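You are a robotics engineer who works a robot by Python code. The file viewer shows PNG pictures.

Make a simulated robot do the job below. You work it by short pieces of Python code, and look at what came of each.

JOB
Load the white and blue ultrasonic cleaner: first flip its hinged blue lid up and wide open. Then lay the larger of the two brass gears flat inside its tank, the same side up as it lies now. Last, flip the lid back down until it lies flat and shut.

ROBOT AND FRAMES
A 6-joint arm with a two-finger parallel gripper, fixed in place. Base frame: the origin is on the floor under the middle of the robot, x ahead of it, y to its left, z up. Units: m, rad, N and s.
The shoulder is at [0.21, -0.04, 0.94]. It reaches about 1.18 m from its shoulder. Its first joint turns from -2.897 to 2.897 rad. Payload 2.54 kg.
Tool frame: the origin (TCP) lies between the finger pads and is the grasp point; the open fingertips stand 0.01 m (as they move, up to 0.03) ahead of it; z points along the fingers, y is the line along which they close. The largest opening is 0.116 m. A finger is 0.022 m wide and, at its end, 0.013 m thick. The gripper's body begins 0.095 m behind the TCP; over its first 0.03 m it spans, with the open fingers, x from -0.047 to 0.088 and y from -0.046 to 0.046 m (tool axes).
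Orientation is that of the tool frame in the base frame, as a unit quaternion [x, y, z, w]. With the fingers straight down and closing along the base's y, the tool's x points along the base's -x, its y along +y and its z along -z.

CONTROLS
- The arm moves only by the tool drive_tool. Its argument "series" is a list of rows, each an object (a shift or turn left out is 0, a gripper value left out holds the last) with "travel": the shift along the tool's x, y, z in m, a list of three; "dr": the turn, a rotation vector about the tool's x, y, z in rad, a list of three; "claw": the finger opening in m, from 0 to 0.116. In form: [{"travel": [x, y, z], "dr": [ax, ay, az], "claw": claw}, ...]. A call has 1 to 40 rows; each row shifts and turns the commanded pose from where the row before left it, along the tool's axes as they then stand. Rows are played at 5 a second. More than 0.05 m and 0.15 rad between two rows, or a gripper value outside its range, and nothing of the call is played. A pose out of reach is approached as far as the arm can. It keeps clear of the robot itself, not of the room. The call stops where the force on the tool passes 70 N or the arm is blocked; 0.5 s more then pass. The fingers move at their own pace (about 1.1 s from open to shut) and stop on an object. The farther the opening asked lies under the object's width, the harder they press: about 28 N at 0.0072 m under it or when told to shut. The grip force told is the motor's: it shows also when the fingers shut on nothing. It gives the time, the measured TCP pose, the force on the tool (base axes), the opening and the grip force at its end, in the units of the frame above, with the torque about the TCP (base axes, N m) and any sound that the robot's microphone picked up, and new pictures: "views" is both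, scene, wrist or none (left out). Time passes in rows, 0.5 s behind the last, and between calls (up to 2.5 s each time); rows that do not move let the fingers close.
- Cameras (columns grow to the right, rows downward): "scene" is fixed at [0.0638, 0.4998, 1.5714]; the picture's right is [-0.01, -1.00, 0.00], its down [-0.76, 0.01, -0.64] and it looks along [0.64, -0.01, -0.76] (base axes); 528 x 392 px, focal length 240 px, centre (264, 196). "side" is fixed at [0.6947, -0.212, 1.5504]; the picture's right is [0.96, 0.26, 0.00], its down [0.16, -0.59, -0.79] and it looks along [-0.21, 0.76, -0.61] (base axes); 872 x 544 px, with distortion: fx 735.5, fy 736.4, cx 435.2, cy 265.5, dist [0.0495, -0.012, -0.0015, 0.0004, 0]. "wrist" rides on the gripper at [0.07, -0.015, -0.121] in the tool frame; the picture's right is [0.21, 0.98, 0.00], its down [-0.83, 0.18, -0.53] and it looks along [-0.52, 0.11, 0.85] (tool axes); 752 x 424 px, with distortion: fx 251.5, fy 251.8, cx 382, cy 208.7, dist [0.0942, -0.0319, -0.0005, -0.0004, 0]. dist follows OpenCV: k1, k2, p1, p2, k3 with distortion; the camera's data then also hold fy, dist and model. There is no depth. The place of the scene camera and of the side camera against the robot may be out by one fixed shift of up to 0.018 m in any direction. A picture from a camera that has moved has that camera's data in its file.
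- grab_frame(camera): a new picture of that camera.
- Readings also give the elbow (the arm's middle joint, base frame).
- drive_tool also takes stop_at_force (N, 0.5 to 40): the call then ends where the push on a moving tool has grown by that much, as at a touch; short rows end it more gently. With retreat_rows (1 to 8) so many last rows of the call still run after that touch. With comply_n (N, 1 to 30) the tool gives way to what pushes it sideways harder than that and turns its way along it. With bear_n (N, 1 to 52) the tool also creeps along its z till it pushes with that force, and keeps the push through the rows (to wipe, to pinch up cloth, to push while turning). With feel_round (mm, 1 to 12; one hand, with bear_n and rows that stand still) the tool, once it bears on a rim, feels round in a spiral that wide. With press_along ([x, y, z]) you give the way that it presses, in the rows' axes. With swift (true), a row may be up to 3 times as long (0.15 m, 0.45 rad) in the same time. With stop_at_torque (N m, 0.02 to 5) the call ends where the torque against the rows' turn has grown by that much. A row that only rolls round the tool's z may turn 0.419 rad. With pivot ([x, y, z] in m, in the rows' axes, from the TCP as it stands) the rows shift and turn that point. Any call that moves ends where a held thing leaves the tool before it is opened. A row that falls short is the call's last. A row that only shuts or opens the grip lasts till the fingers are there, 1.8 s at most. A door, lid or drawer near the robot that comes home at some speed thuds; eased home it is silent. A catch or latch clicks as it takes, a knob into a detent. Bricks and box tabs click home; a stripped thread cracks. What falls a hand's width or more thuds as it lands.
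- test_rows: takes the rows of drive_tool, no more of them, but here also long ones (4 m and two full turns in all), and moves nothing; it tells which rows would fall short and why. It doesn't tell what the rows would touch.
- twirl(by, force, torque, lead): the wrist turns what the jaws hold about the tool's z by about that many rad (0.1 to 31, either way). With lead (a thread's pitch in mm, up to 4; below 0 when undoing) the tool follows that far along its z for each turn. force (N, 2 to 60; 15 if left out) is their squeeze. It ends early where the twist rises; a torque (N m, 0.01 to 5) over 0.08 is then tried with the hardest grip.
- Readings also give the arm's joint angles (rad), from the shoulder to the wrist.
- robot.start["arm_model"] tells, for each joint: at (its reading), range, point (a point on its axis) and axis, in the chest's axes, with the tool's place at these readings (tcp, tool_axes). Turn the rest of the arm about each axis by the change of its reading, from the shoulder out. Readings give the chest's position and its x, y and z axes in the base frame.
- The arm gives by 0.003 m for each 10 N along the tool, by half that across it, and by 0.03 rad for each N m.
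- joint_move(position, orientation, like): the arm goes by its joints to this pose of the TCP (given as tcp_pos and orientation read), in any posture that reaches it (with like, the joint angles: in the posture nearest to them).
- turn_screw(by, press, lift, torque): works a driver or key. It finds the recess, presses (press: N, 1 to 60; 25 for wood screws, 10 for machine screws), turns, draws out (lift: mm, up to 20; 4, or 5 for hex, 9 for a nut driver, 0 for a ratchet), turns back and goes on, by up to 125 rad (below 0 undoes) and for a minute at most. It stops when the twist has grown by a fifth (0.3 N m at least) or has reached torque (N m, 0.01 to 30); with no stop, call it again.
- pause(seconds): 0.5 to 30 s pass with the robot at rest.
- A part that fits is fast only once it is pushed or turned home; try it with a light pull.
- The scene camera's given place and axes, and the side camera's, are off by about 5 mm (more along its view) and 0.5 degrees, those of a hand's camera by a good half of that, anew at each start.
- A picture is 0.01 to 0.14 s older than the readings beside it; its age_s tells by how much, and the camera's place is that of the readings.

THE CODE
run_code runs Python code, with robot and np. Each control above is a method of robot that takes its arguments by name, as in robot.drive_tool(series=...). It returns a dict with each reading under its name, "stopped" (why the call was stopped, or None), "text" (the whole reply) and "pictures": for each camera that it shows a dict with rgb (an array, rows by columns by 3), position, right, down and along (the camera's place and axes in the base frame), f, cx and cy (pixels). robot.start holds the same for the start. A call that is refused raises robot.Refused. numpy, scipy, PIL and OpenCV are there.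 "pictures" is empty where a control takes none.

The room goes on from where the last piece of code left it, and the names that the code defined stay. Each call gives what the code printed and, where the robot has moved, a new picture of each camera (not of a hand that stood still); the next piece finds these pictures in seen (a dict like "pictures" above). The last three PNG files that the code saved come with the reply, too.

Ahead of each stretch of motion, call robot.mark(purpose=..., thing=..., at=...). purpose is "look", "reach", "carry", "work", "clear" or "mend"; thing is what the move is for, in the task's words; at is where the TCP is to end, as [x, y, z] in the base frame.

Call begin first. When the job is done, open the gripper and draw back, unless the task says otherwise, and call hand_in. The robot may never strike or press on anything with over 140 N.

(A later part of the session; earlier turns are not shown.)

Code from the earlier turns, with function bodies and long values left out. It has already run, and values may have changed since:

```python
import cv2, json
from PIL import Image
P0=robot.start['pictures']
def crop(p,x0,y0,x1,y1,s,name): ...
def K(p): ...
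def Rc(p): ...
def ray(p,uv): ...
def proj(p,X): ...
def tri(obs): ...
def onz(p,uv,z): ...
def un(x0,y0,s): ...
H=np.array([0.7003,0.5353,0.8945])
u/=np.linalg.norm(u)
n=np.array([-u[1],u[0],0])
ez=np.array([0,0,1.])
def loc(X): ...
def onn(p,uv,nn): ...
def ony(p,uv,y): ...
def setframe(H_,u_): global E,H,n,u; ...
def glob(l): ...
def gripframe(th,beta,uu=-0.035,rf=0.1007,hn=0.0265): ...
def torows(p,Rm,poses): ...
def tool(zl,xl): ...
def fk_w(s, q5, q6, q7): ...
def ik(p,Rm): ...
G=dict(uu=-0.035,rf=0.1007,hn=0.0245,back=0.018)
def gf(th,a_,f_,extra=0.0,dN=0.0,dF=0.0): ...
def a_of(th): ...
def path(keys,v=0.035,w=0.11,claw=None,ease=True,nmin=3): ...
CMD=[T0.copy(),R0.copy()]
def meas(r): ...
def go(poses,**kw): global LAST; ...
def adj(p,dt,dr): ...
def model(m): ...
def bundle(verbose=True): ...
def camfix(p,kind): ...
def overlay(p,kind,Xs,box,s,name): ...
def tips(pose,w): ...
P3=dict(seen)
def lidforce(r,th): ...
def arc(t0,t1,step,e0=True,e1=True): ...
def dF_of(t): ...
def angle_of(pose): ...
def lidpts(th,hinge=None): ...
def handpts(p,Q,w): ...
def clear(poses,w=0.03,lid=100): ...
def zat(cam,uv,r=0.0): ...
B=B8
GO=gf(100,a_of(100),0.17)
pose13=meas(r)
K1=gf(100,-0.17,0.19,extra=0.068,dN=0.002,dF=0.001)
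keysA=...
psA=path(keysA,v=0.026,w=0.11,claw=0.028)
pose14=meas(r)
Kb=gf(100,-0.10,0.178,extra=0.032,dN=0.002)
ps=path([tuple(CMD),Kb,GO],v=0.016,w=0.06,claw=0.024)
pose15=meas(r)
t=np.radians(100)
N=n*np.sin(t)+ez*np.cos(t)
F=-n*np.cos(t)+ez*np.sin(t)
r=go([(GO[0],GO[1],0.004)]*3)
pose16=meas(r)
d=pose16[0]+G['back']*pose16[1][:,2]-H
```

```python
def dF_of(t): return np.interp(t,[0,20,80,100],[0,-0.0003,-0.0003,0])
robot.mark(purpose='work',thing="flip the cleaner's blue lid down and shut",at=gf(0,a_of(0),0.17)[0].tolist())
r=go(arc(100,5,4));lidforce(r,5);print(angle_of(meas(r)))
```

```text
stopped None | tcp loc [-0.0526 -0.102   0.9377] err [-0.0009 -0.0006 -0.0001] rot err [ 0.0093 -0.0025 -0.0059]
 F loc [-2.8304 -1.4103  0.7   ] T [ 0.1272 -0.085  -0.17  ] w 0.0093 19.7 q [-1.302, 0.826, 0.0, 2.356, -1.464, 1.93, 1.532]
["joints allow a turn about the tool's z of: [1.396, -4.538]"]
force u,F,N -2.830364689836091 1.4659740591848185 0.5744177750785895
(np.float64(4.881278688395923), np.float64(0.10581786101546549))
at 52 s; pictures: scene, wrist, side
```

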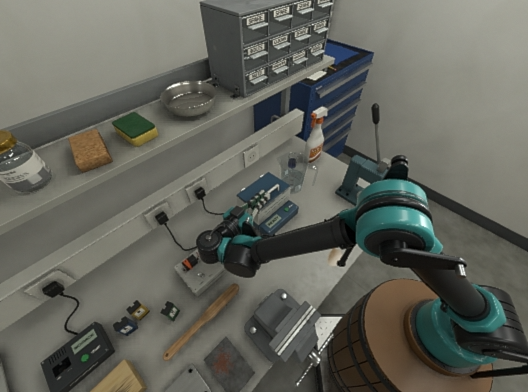

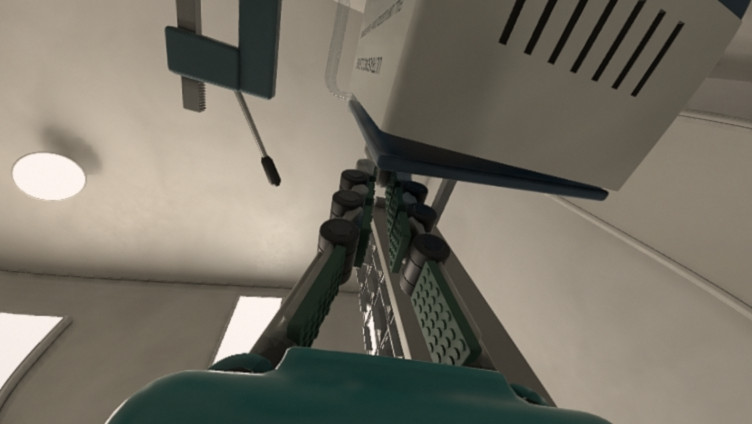

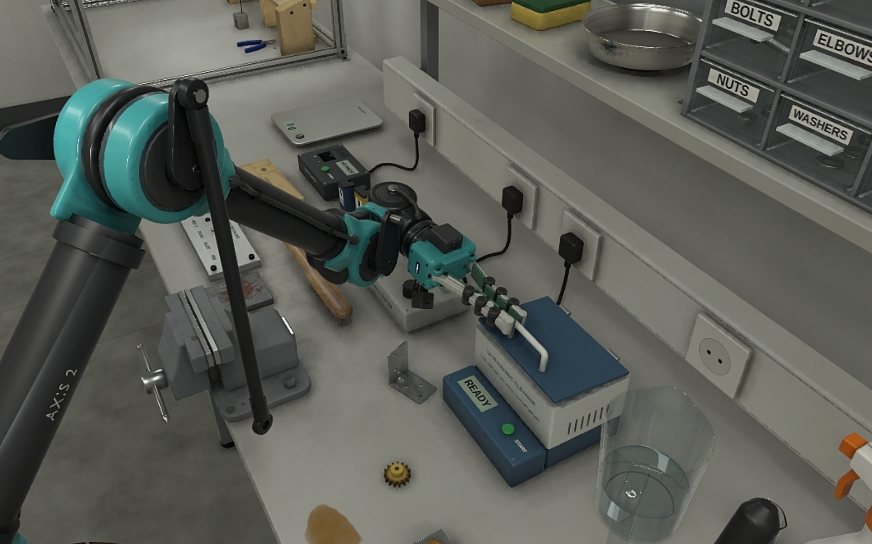

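```python
r=go(arc(5,-1.5,0.75,False,False),stop_at_force=5);lidforce(r,0);print(angle_of(meas(r)))
```

```text
stopped stopped in row 6: the force on the tool changed by as much as was asked; the commanded pose now lies on the row's line, as far along as the tool got | tcp loc [-0.0533 -0.1034  0.9304] err [-0.0016  0.0017  0.0042] rot err [-0.0495 -0.0043 -0.0008]
 F loc [-1.3442 -0.4931  0.8   ] T [ 0.1061  0.0211 -0.12  ] w 0.0093 20.1 q [-1.306, 0.831, 0.0, 2.374, -1.468, 1.925, 1.585]
["joints allow a turn about the tool's z of: [1.396, -4.538]", "stopped in row 6: the force on the tool changed by as much as was asked; the commanded pose now lies on the row's line, as far along as the tool got"]
force u,F,N -1.3441806992995167 0.49313106536767926 0.8
(np.float64(0.9242982449211075), np.float64(0.10475148140037716))
at 54 s; pictures: scene, wrist, side
```

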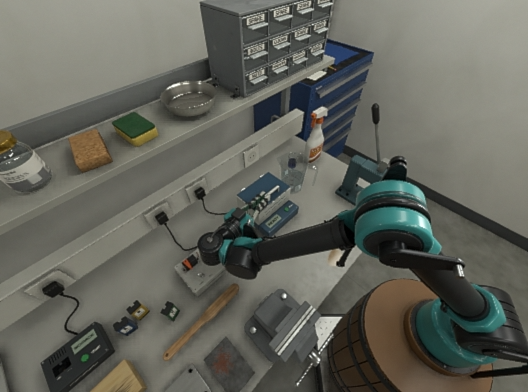

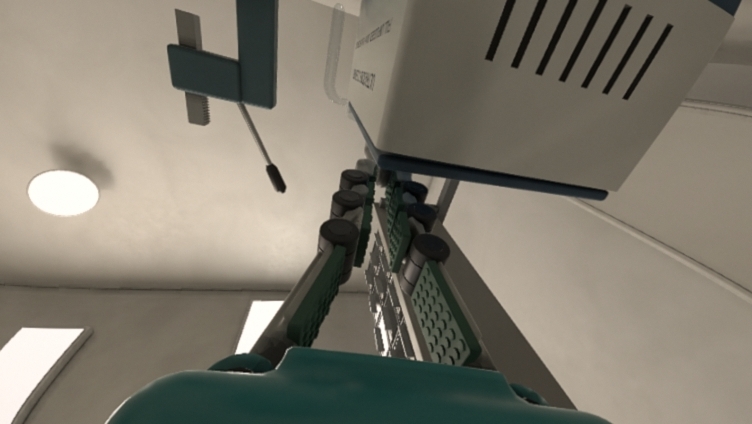

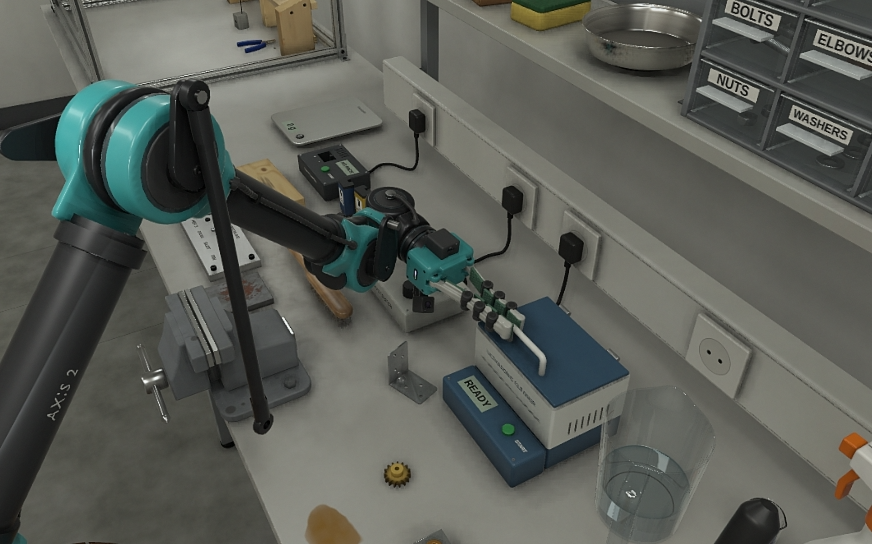

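```python
P17=dict(seen)
def cr(p,b,s): return cv2.resize(p['rgb'][b[1]:b[3],b[0]:b[2]],None,fx=s,fy=s,interpolation=cv2.INTER_CUBIC)
Image.fromarray(np.vstack([cr(P3['wrist'],(340,120,640,215),4),cr(P17['wrist'],(340,120,640,215),4)])).save('a.png')
Image.fromarray(np.hstack([cr(P0['side'],(520,340,640,460),5),cr(P17['side'],(520,340,640,460),5)])).save('b.png')
```

```text
at 54 s; pictures: a.png, b.png
```

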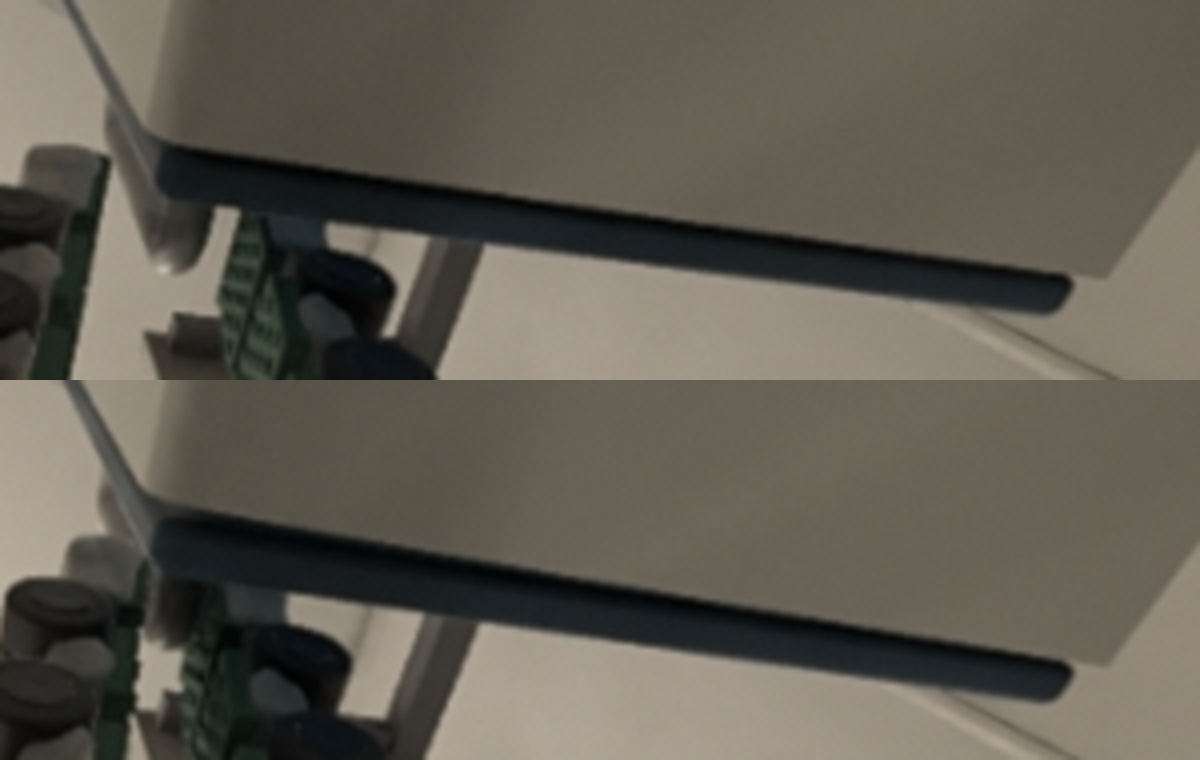

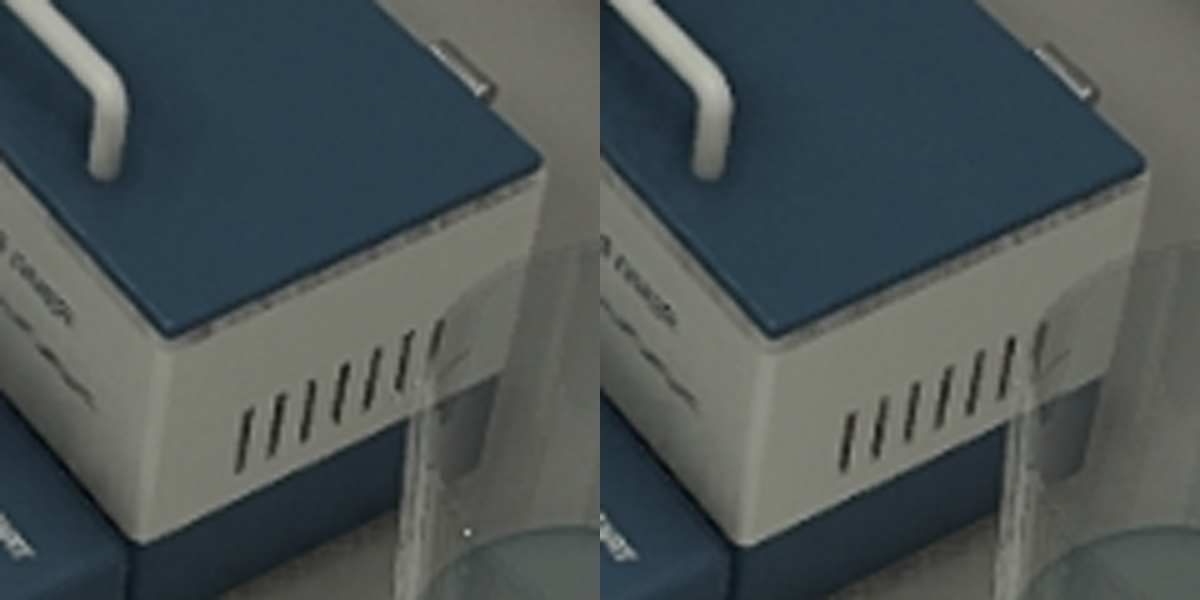

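```python
p,Q=CMD[0].copy(),CMD[1].copy()
r=go([(p-[0,0,0.001],Q),(p-[0,0,0.002],Q)]);lidforce(r,0)
p,Q=CMD[0].copy(),CMD[1].copy()
END=(glob([-0.085,-0.21,1.045]),gf(0,1.2,0.28)[1])
robot.mark(purpose='clear',thing="handle of the shut lid",at=END[0].tolist())
ps=[(p,Q,0.03)]+path([(p,Q),gf(0,0.28,0.21,extra=0.030,dN=0.012),(glob([-0.092,-0.14,0.99]),gf(0,0.6,0.24)[1]),END],v=0.025,w=0.1,claw=lambda s:0.03 if s<0.4 else 0.116)
clear(ps,lid=0)
r=go(ps)
```

```text
stopped None | tcp loc [-0.0526 -0.1041  0.9295] err [ 0.0008 -0.0006  0.0011] rot err [ 0.0062 -0.0032 -0.0043]
 F loc [-3.2583 -4.0968  3.5   ] T [ 0.1201 -0.1062 -0.24  ] w 0.0093 20.5 q [-1.304, 0.833, 0.0, 2.375, -1.47, 1.925, 1.588]
["joints allow a turn about the tool's z of: [1.396, -4.538]"]
force u,F,N -3.2583147905282726 4.096752949083543 3.5
{'tester': (0.014, 0), 'servo': (0.036, 0), 'bracket': (0.028, 0), 'anvil': (0.032, 0), 'wallF': (0.019, 0), 'wallL': (0.019, 0), 'lid': (0.012, 0)} max q6 1.924 rows 13
stopped None | tcp loc [-0.0828 -0.2098  1.047 ] err [0.0022 0.0002 0.002 ] rot err [ 0.0002 -0.0029 -0.0009]
 F loc [-0.0708 -0.0706 -0.4   ] T [0.0283 0.0141 0.01  ] w 0.1157 0.0 q [-1.316, 0.251, 0.0, 1.93, -0.698, 1.737, 1.768]
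["joints allow a turn about the tool's z of: [1.222, -4.712]"]
at 59 s; pictures: scene, wrist, side
```

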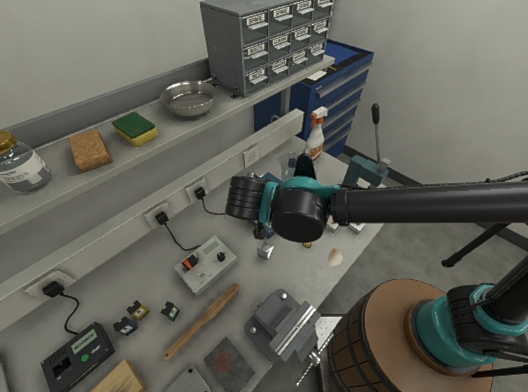

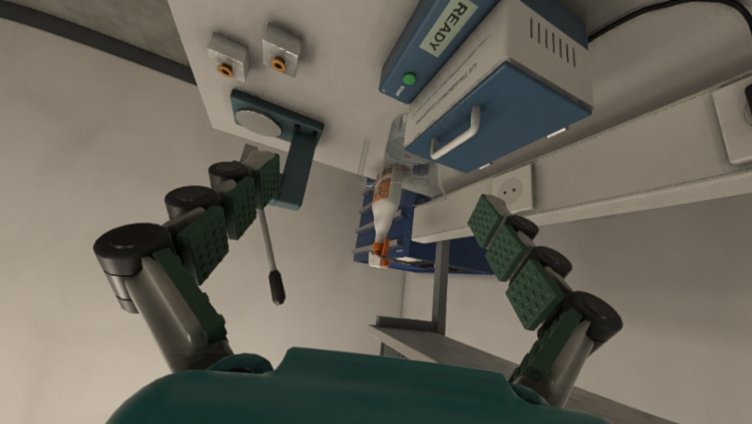

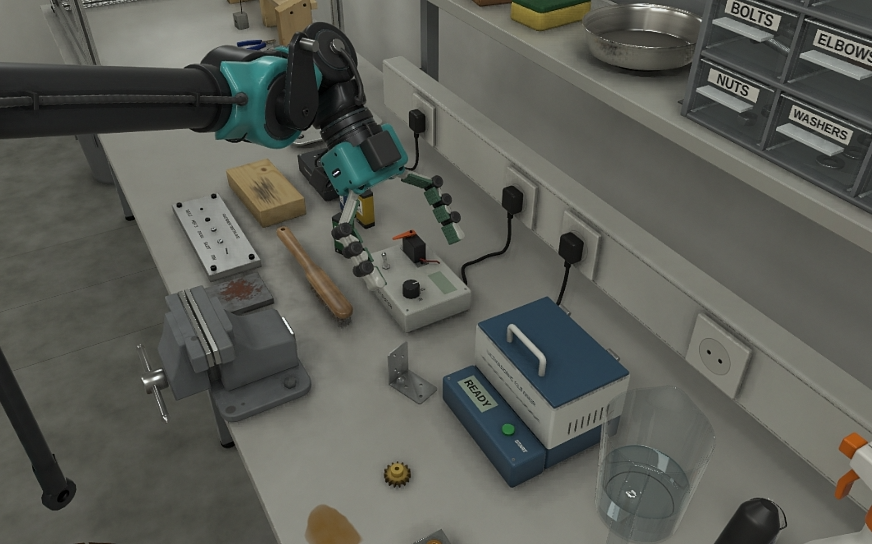

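```python
PE=dict(seen)
Image.fromarray(np.hstack([cr(P0['side'],(435,285,640,495),4),cr(PE['side'],(435,285,640,495),4)])).save('a.png')
dd=np.abs(cv2.GaussianBlur(PE['side']['rgb'],(3,3),0).astype(int)-cv2.GaussianBlur(P0['side']['rgb'],(3,3),0).astype(int)).max(2)
Image.fromarray(np.clip(dd*5,0,255).astype(np.uint8)).save('b.png')
overlay(PE['wrist'],'wrist',list(model(B[0]).values()),(370,0,610,190),5,'c.png')
```

```text
at 59 s; pictures: a.png, b.png, c.png
```

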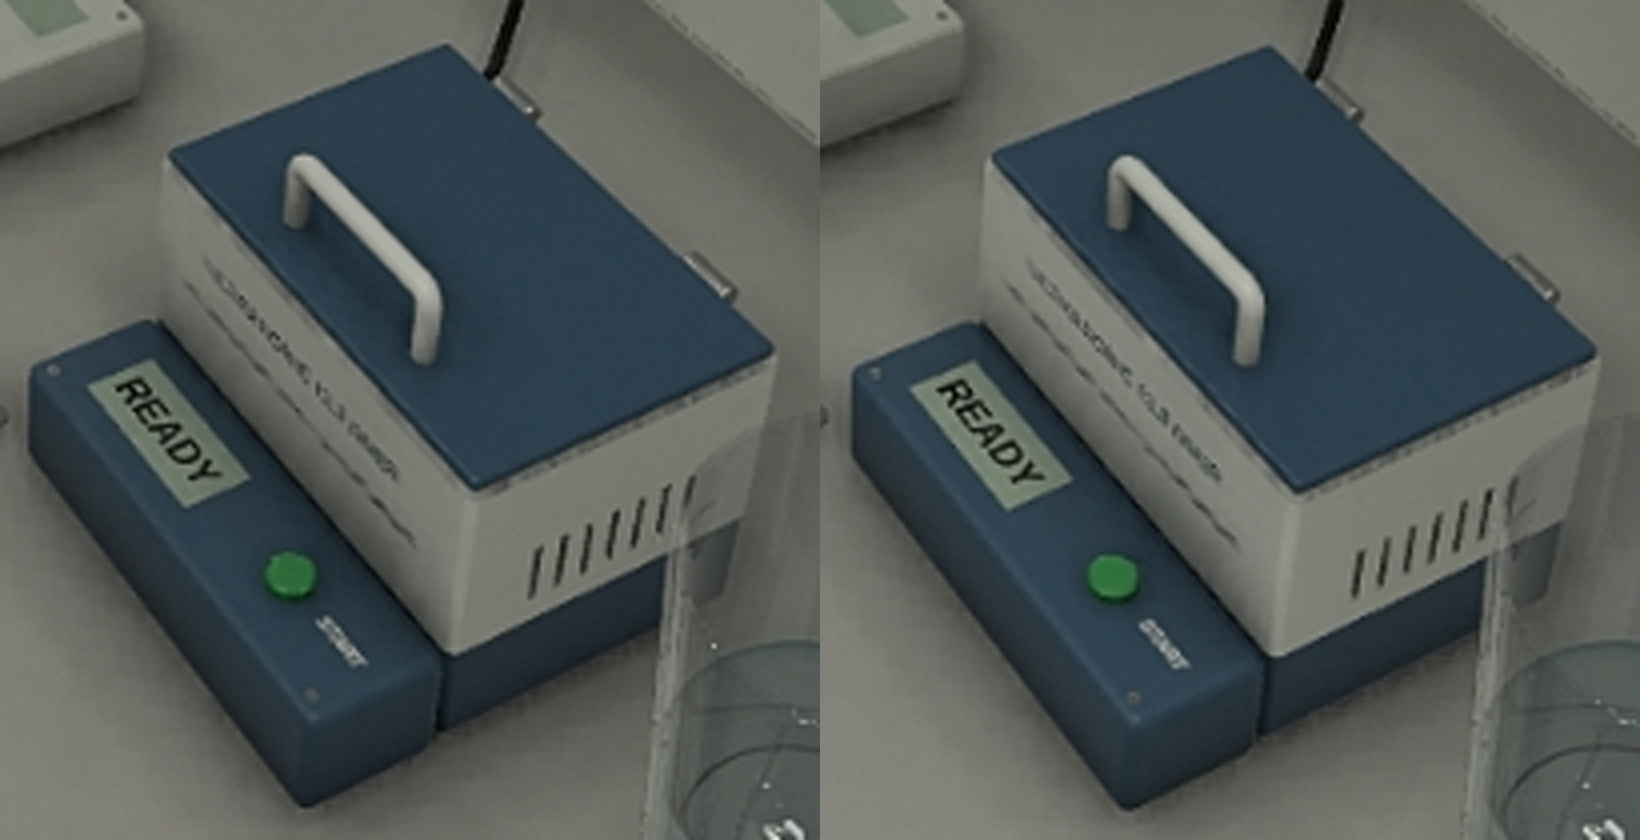

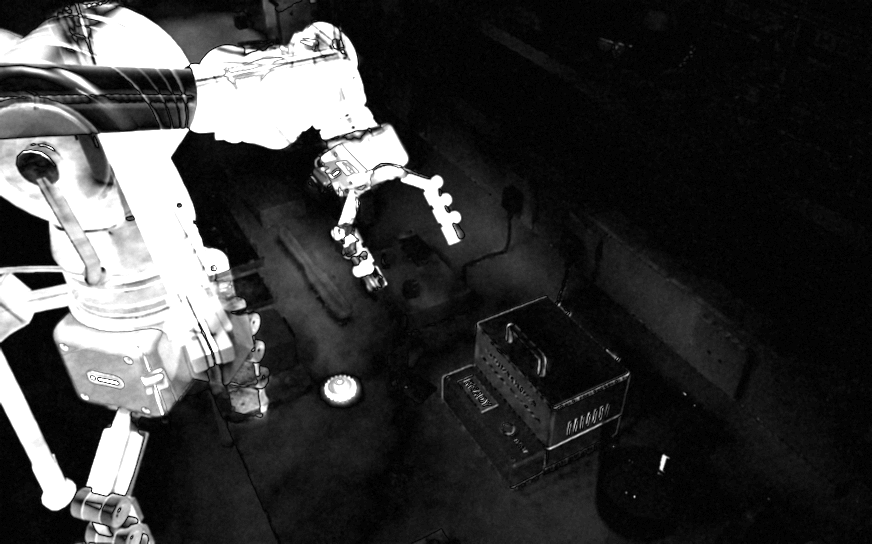

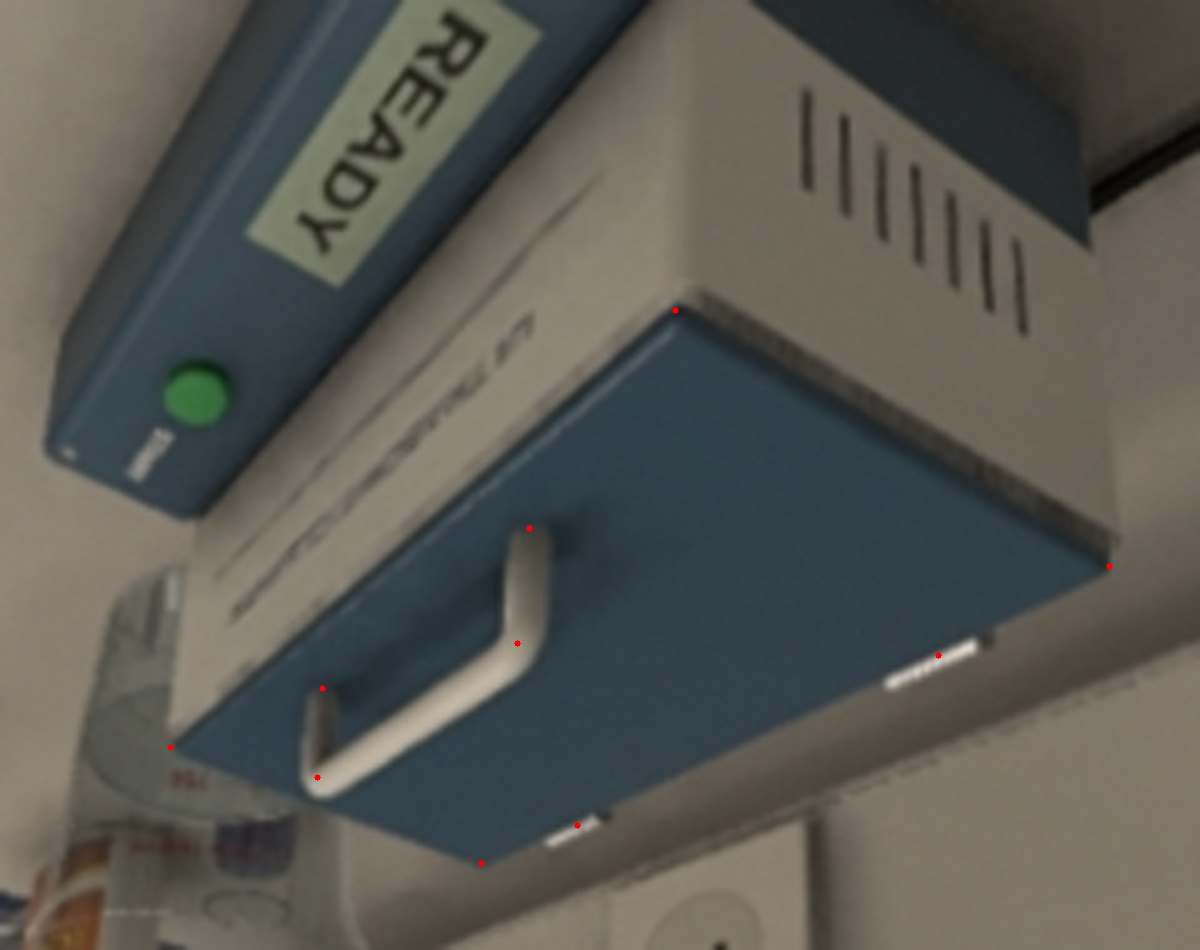

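Request:
hand_in()

```text
Handed in.
```

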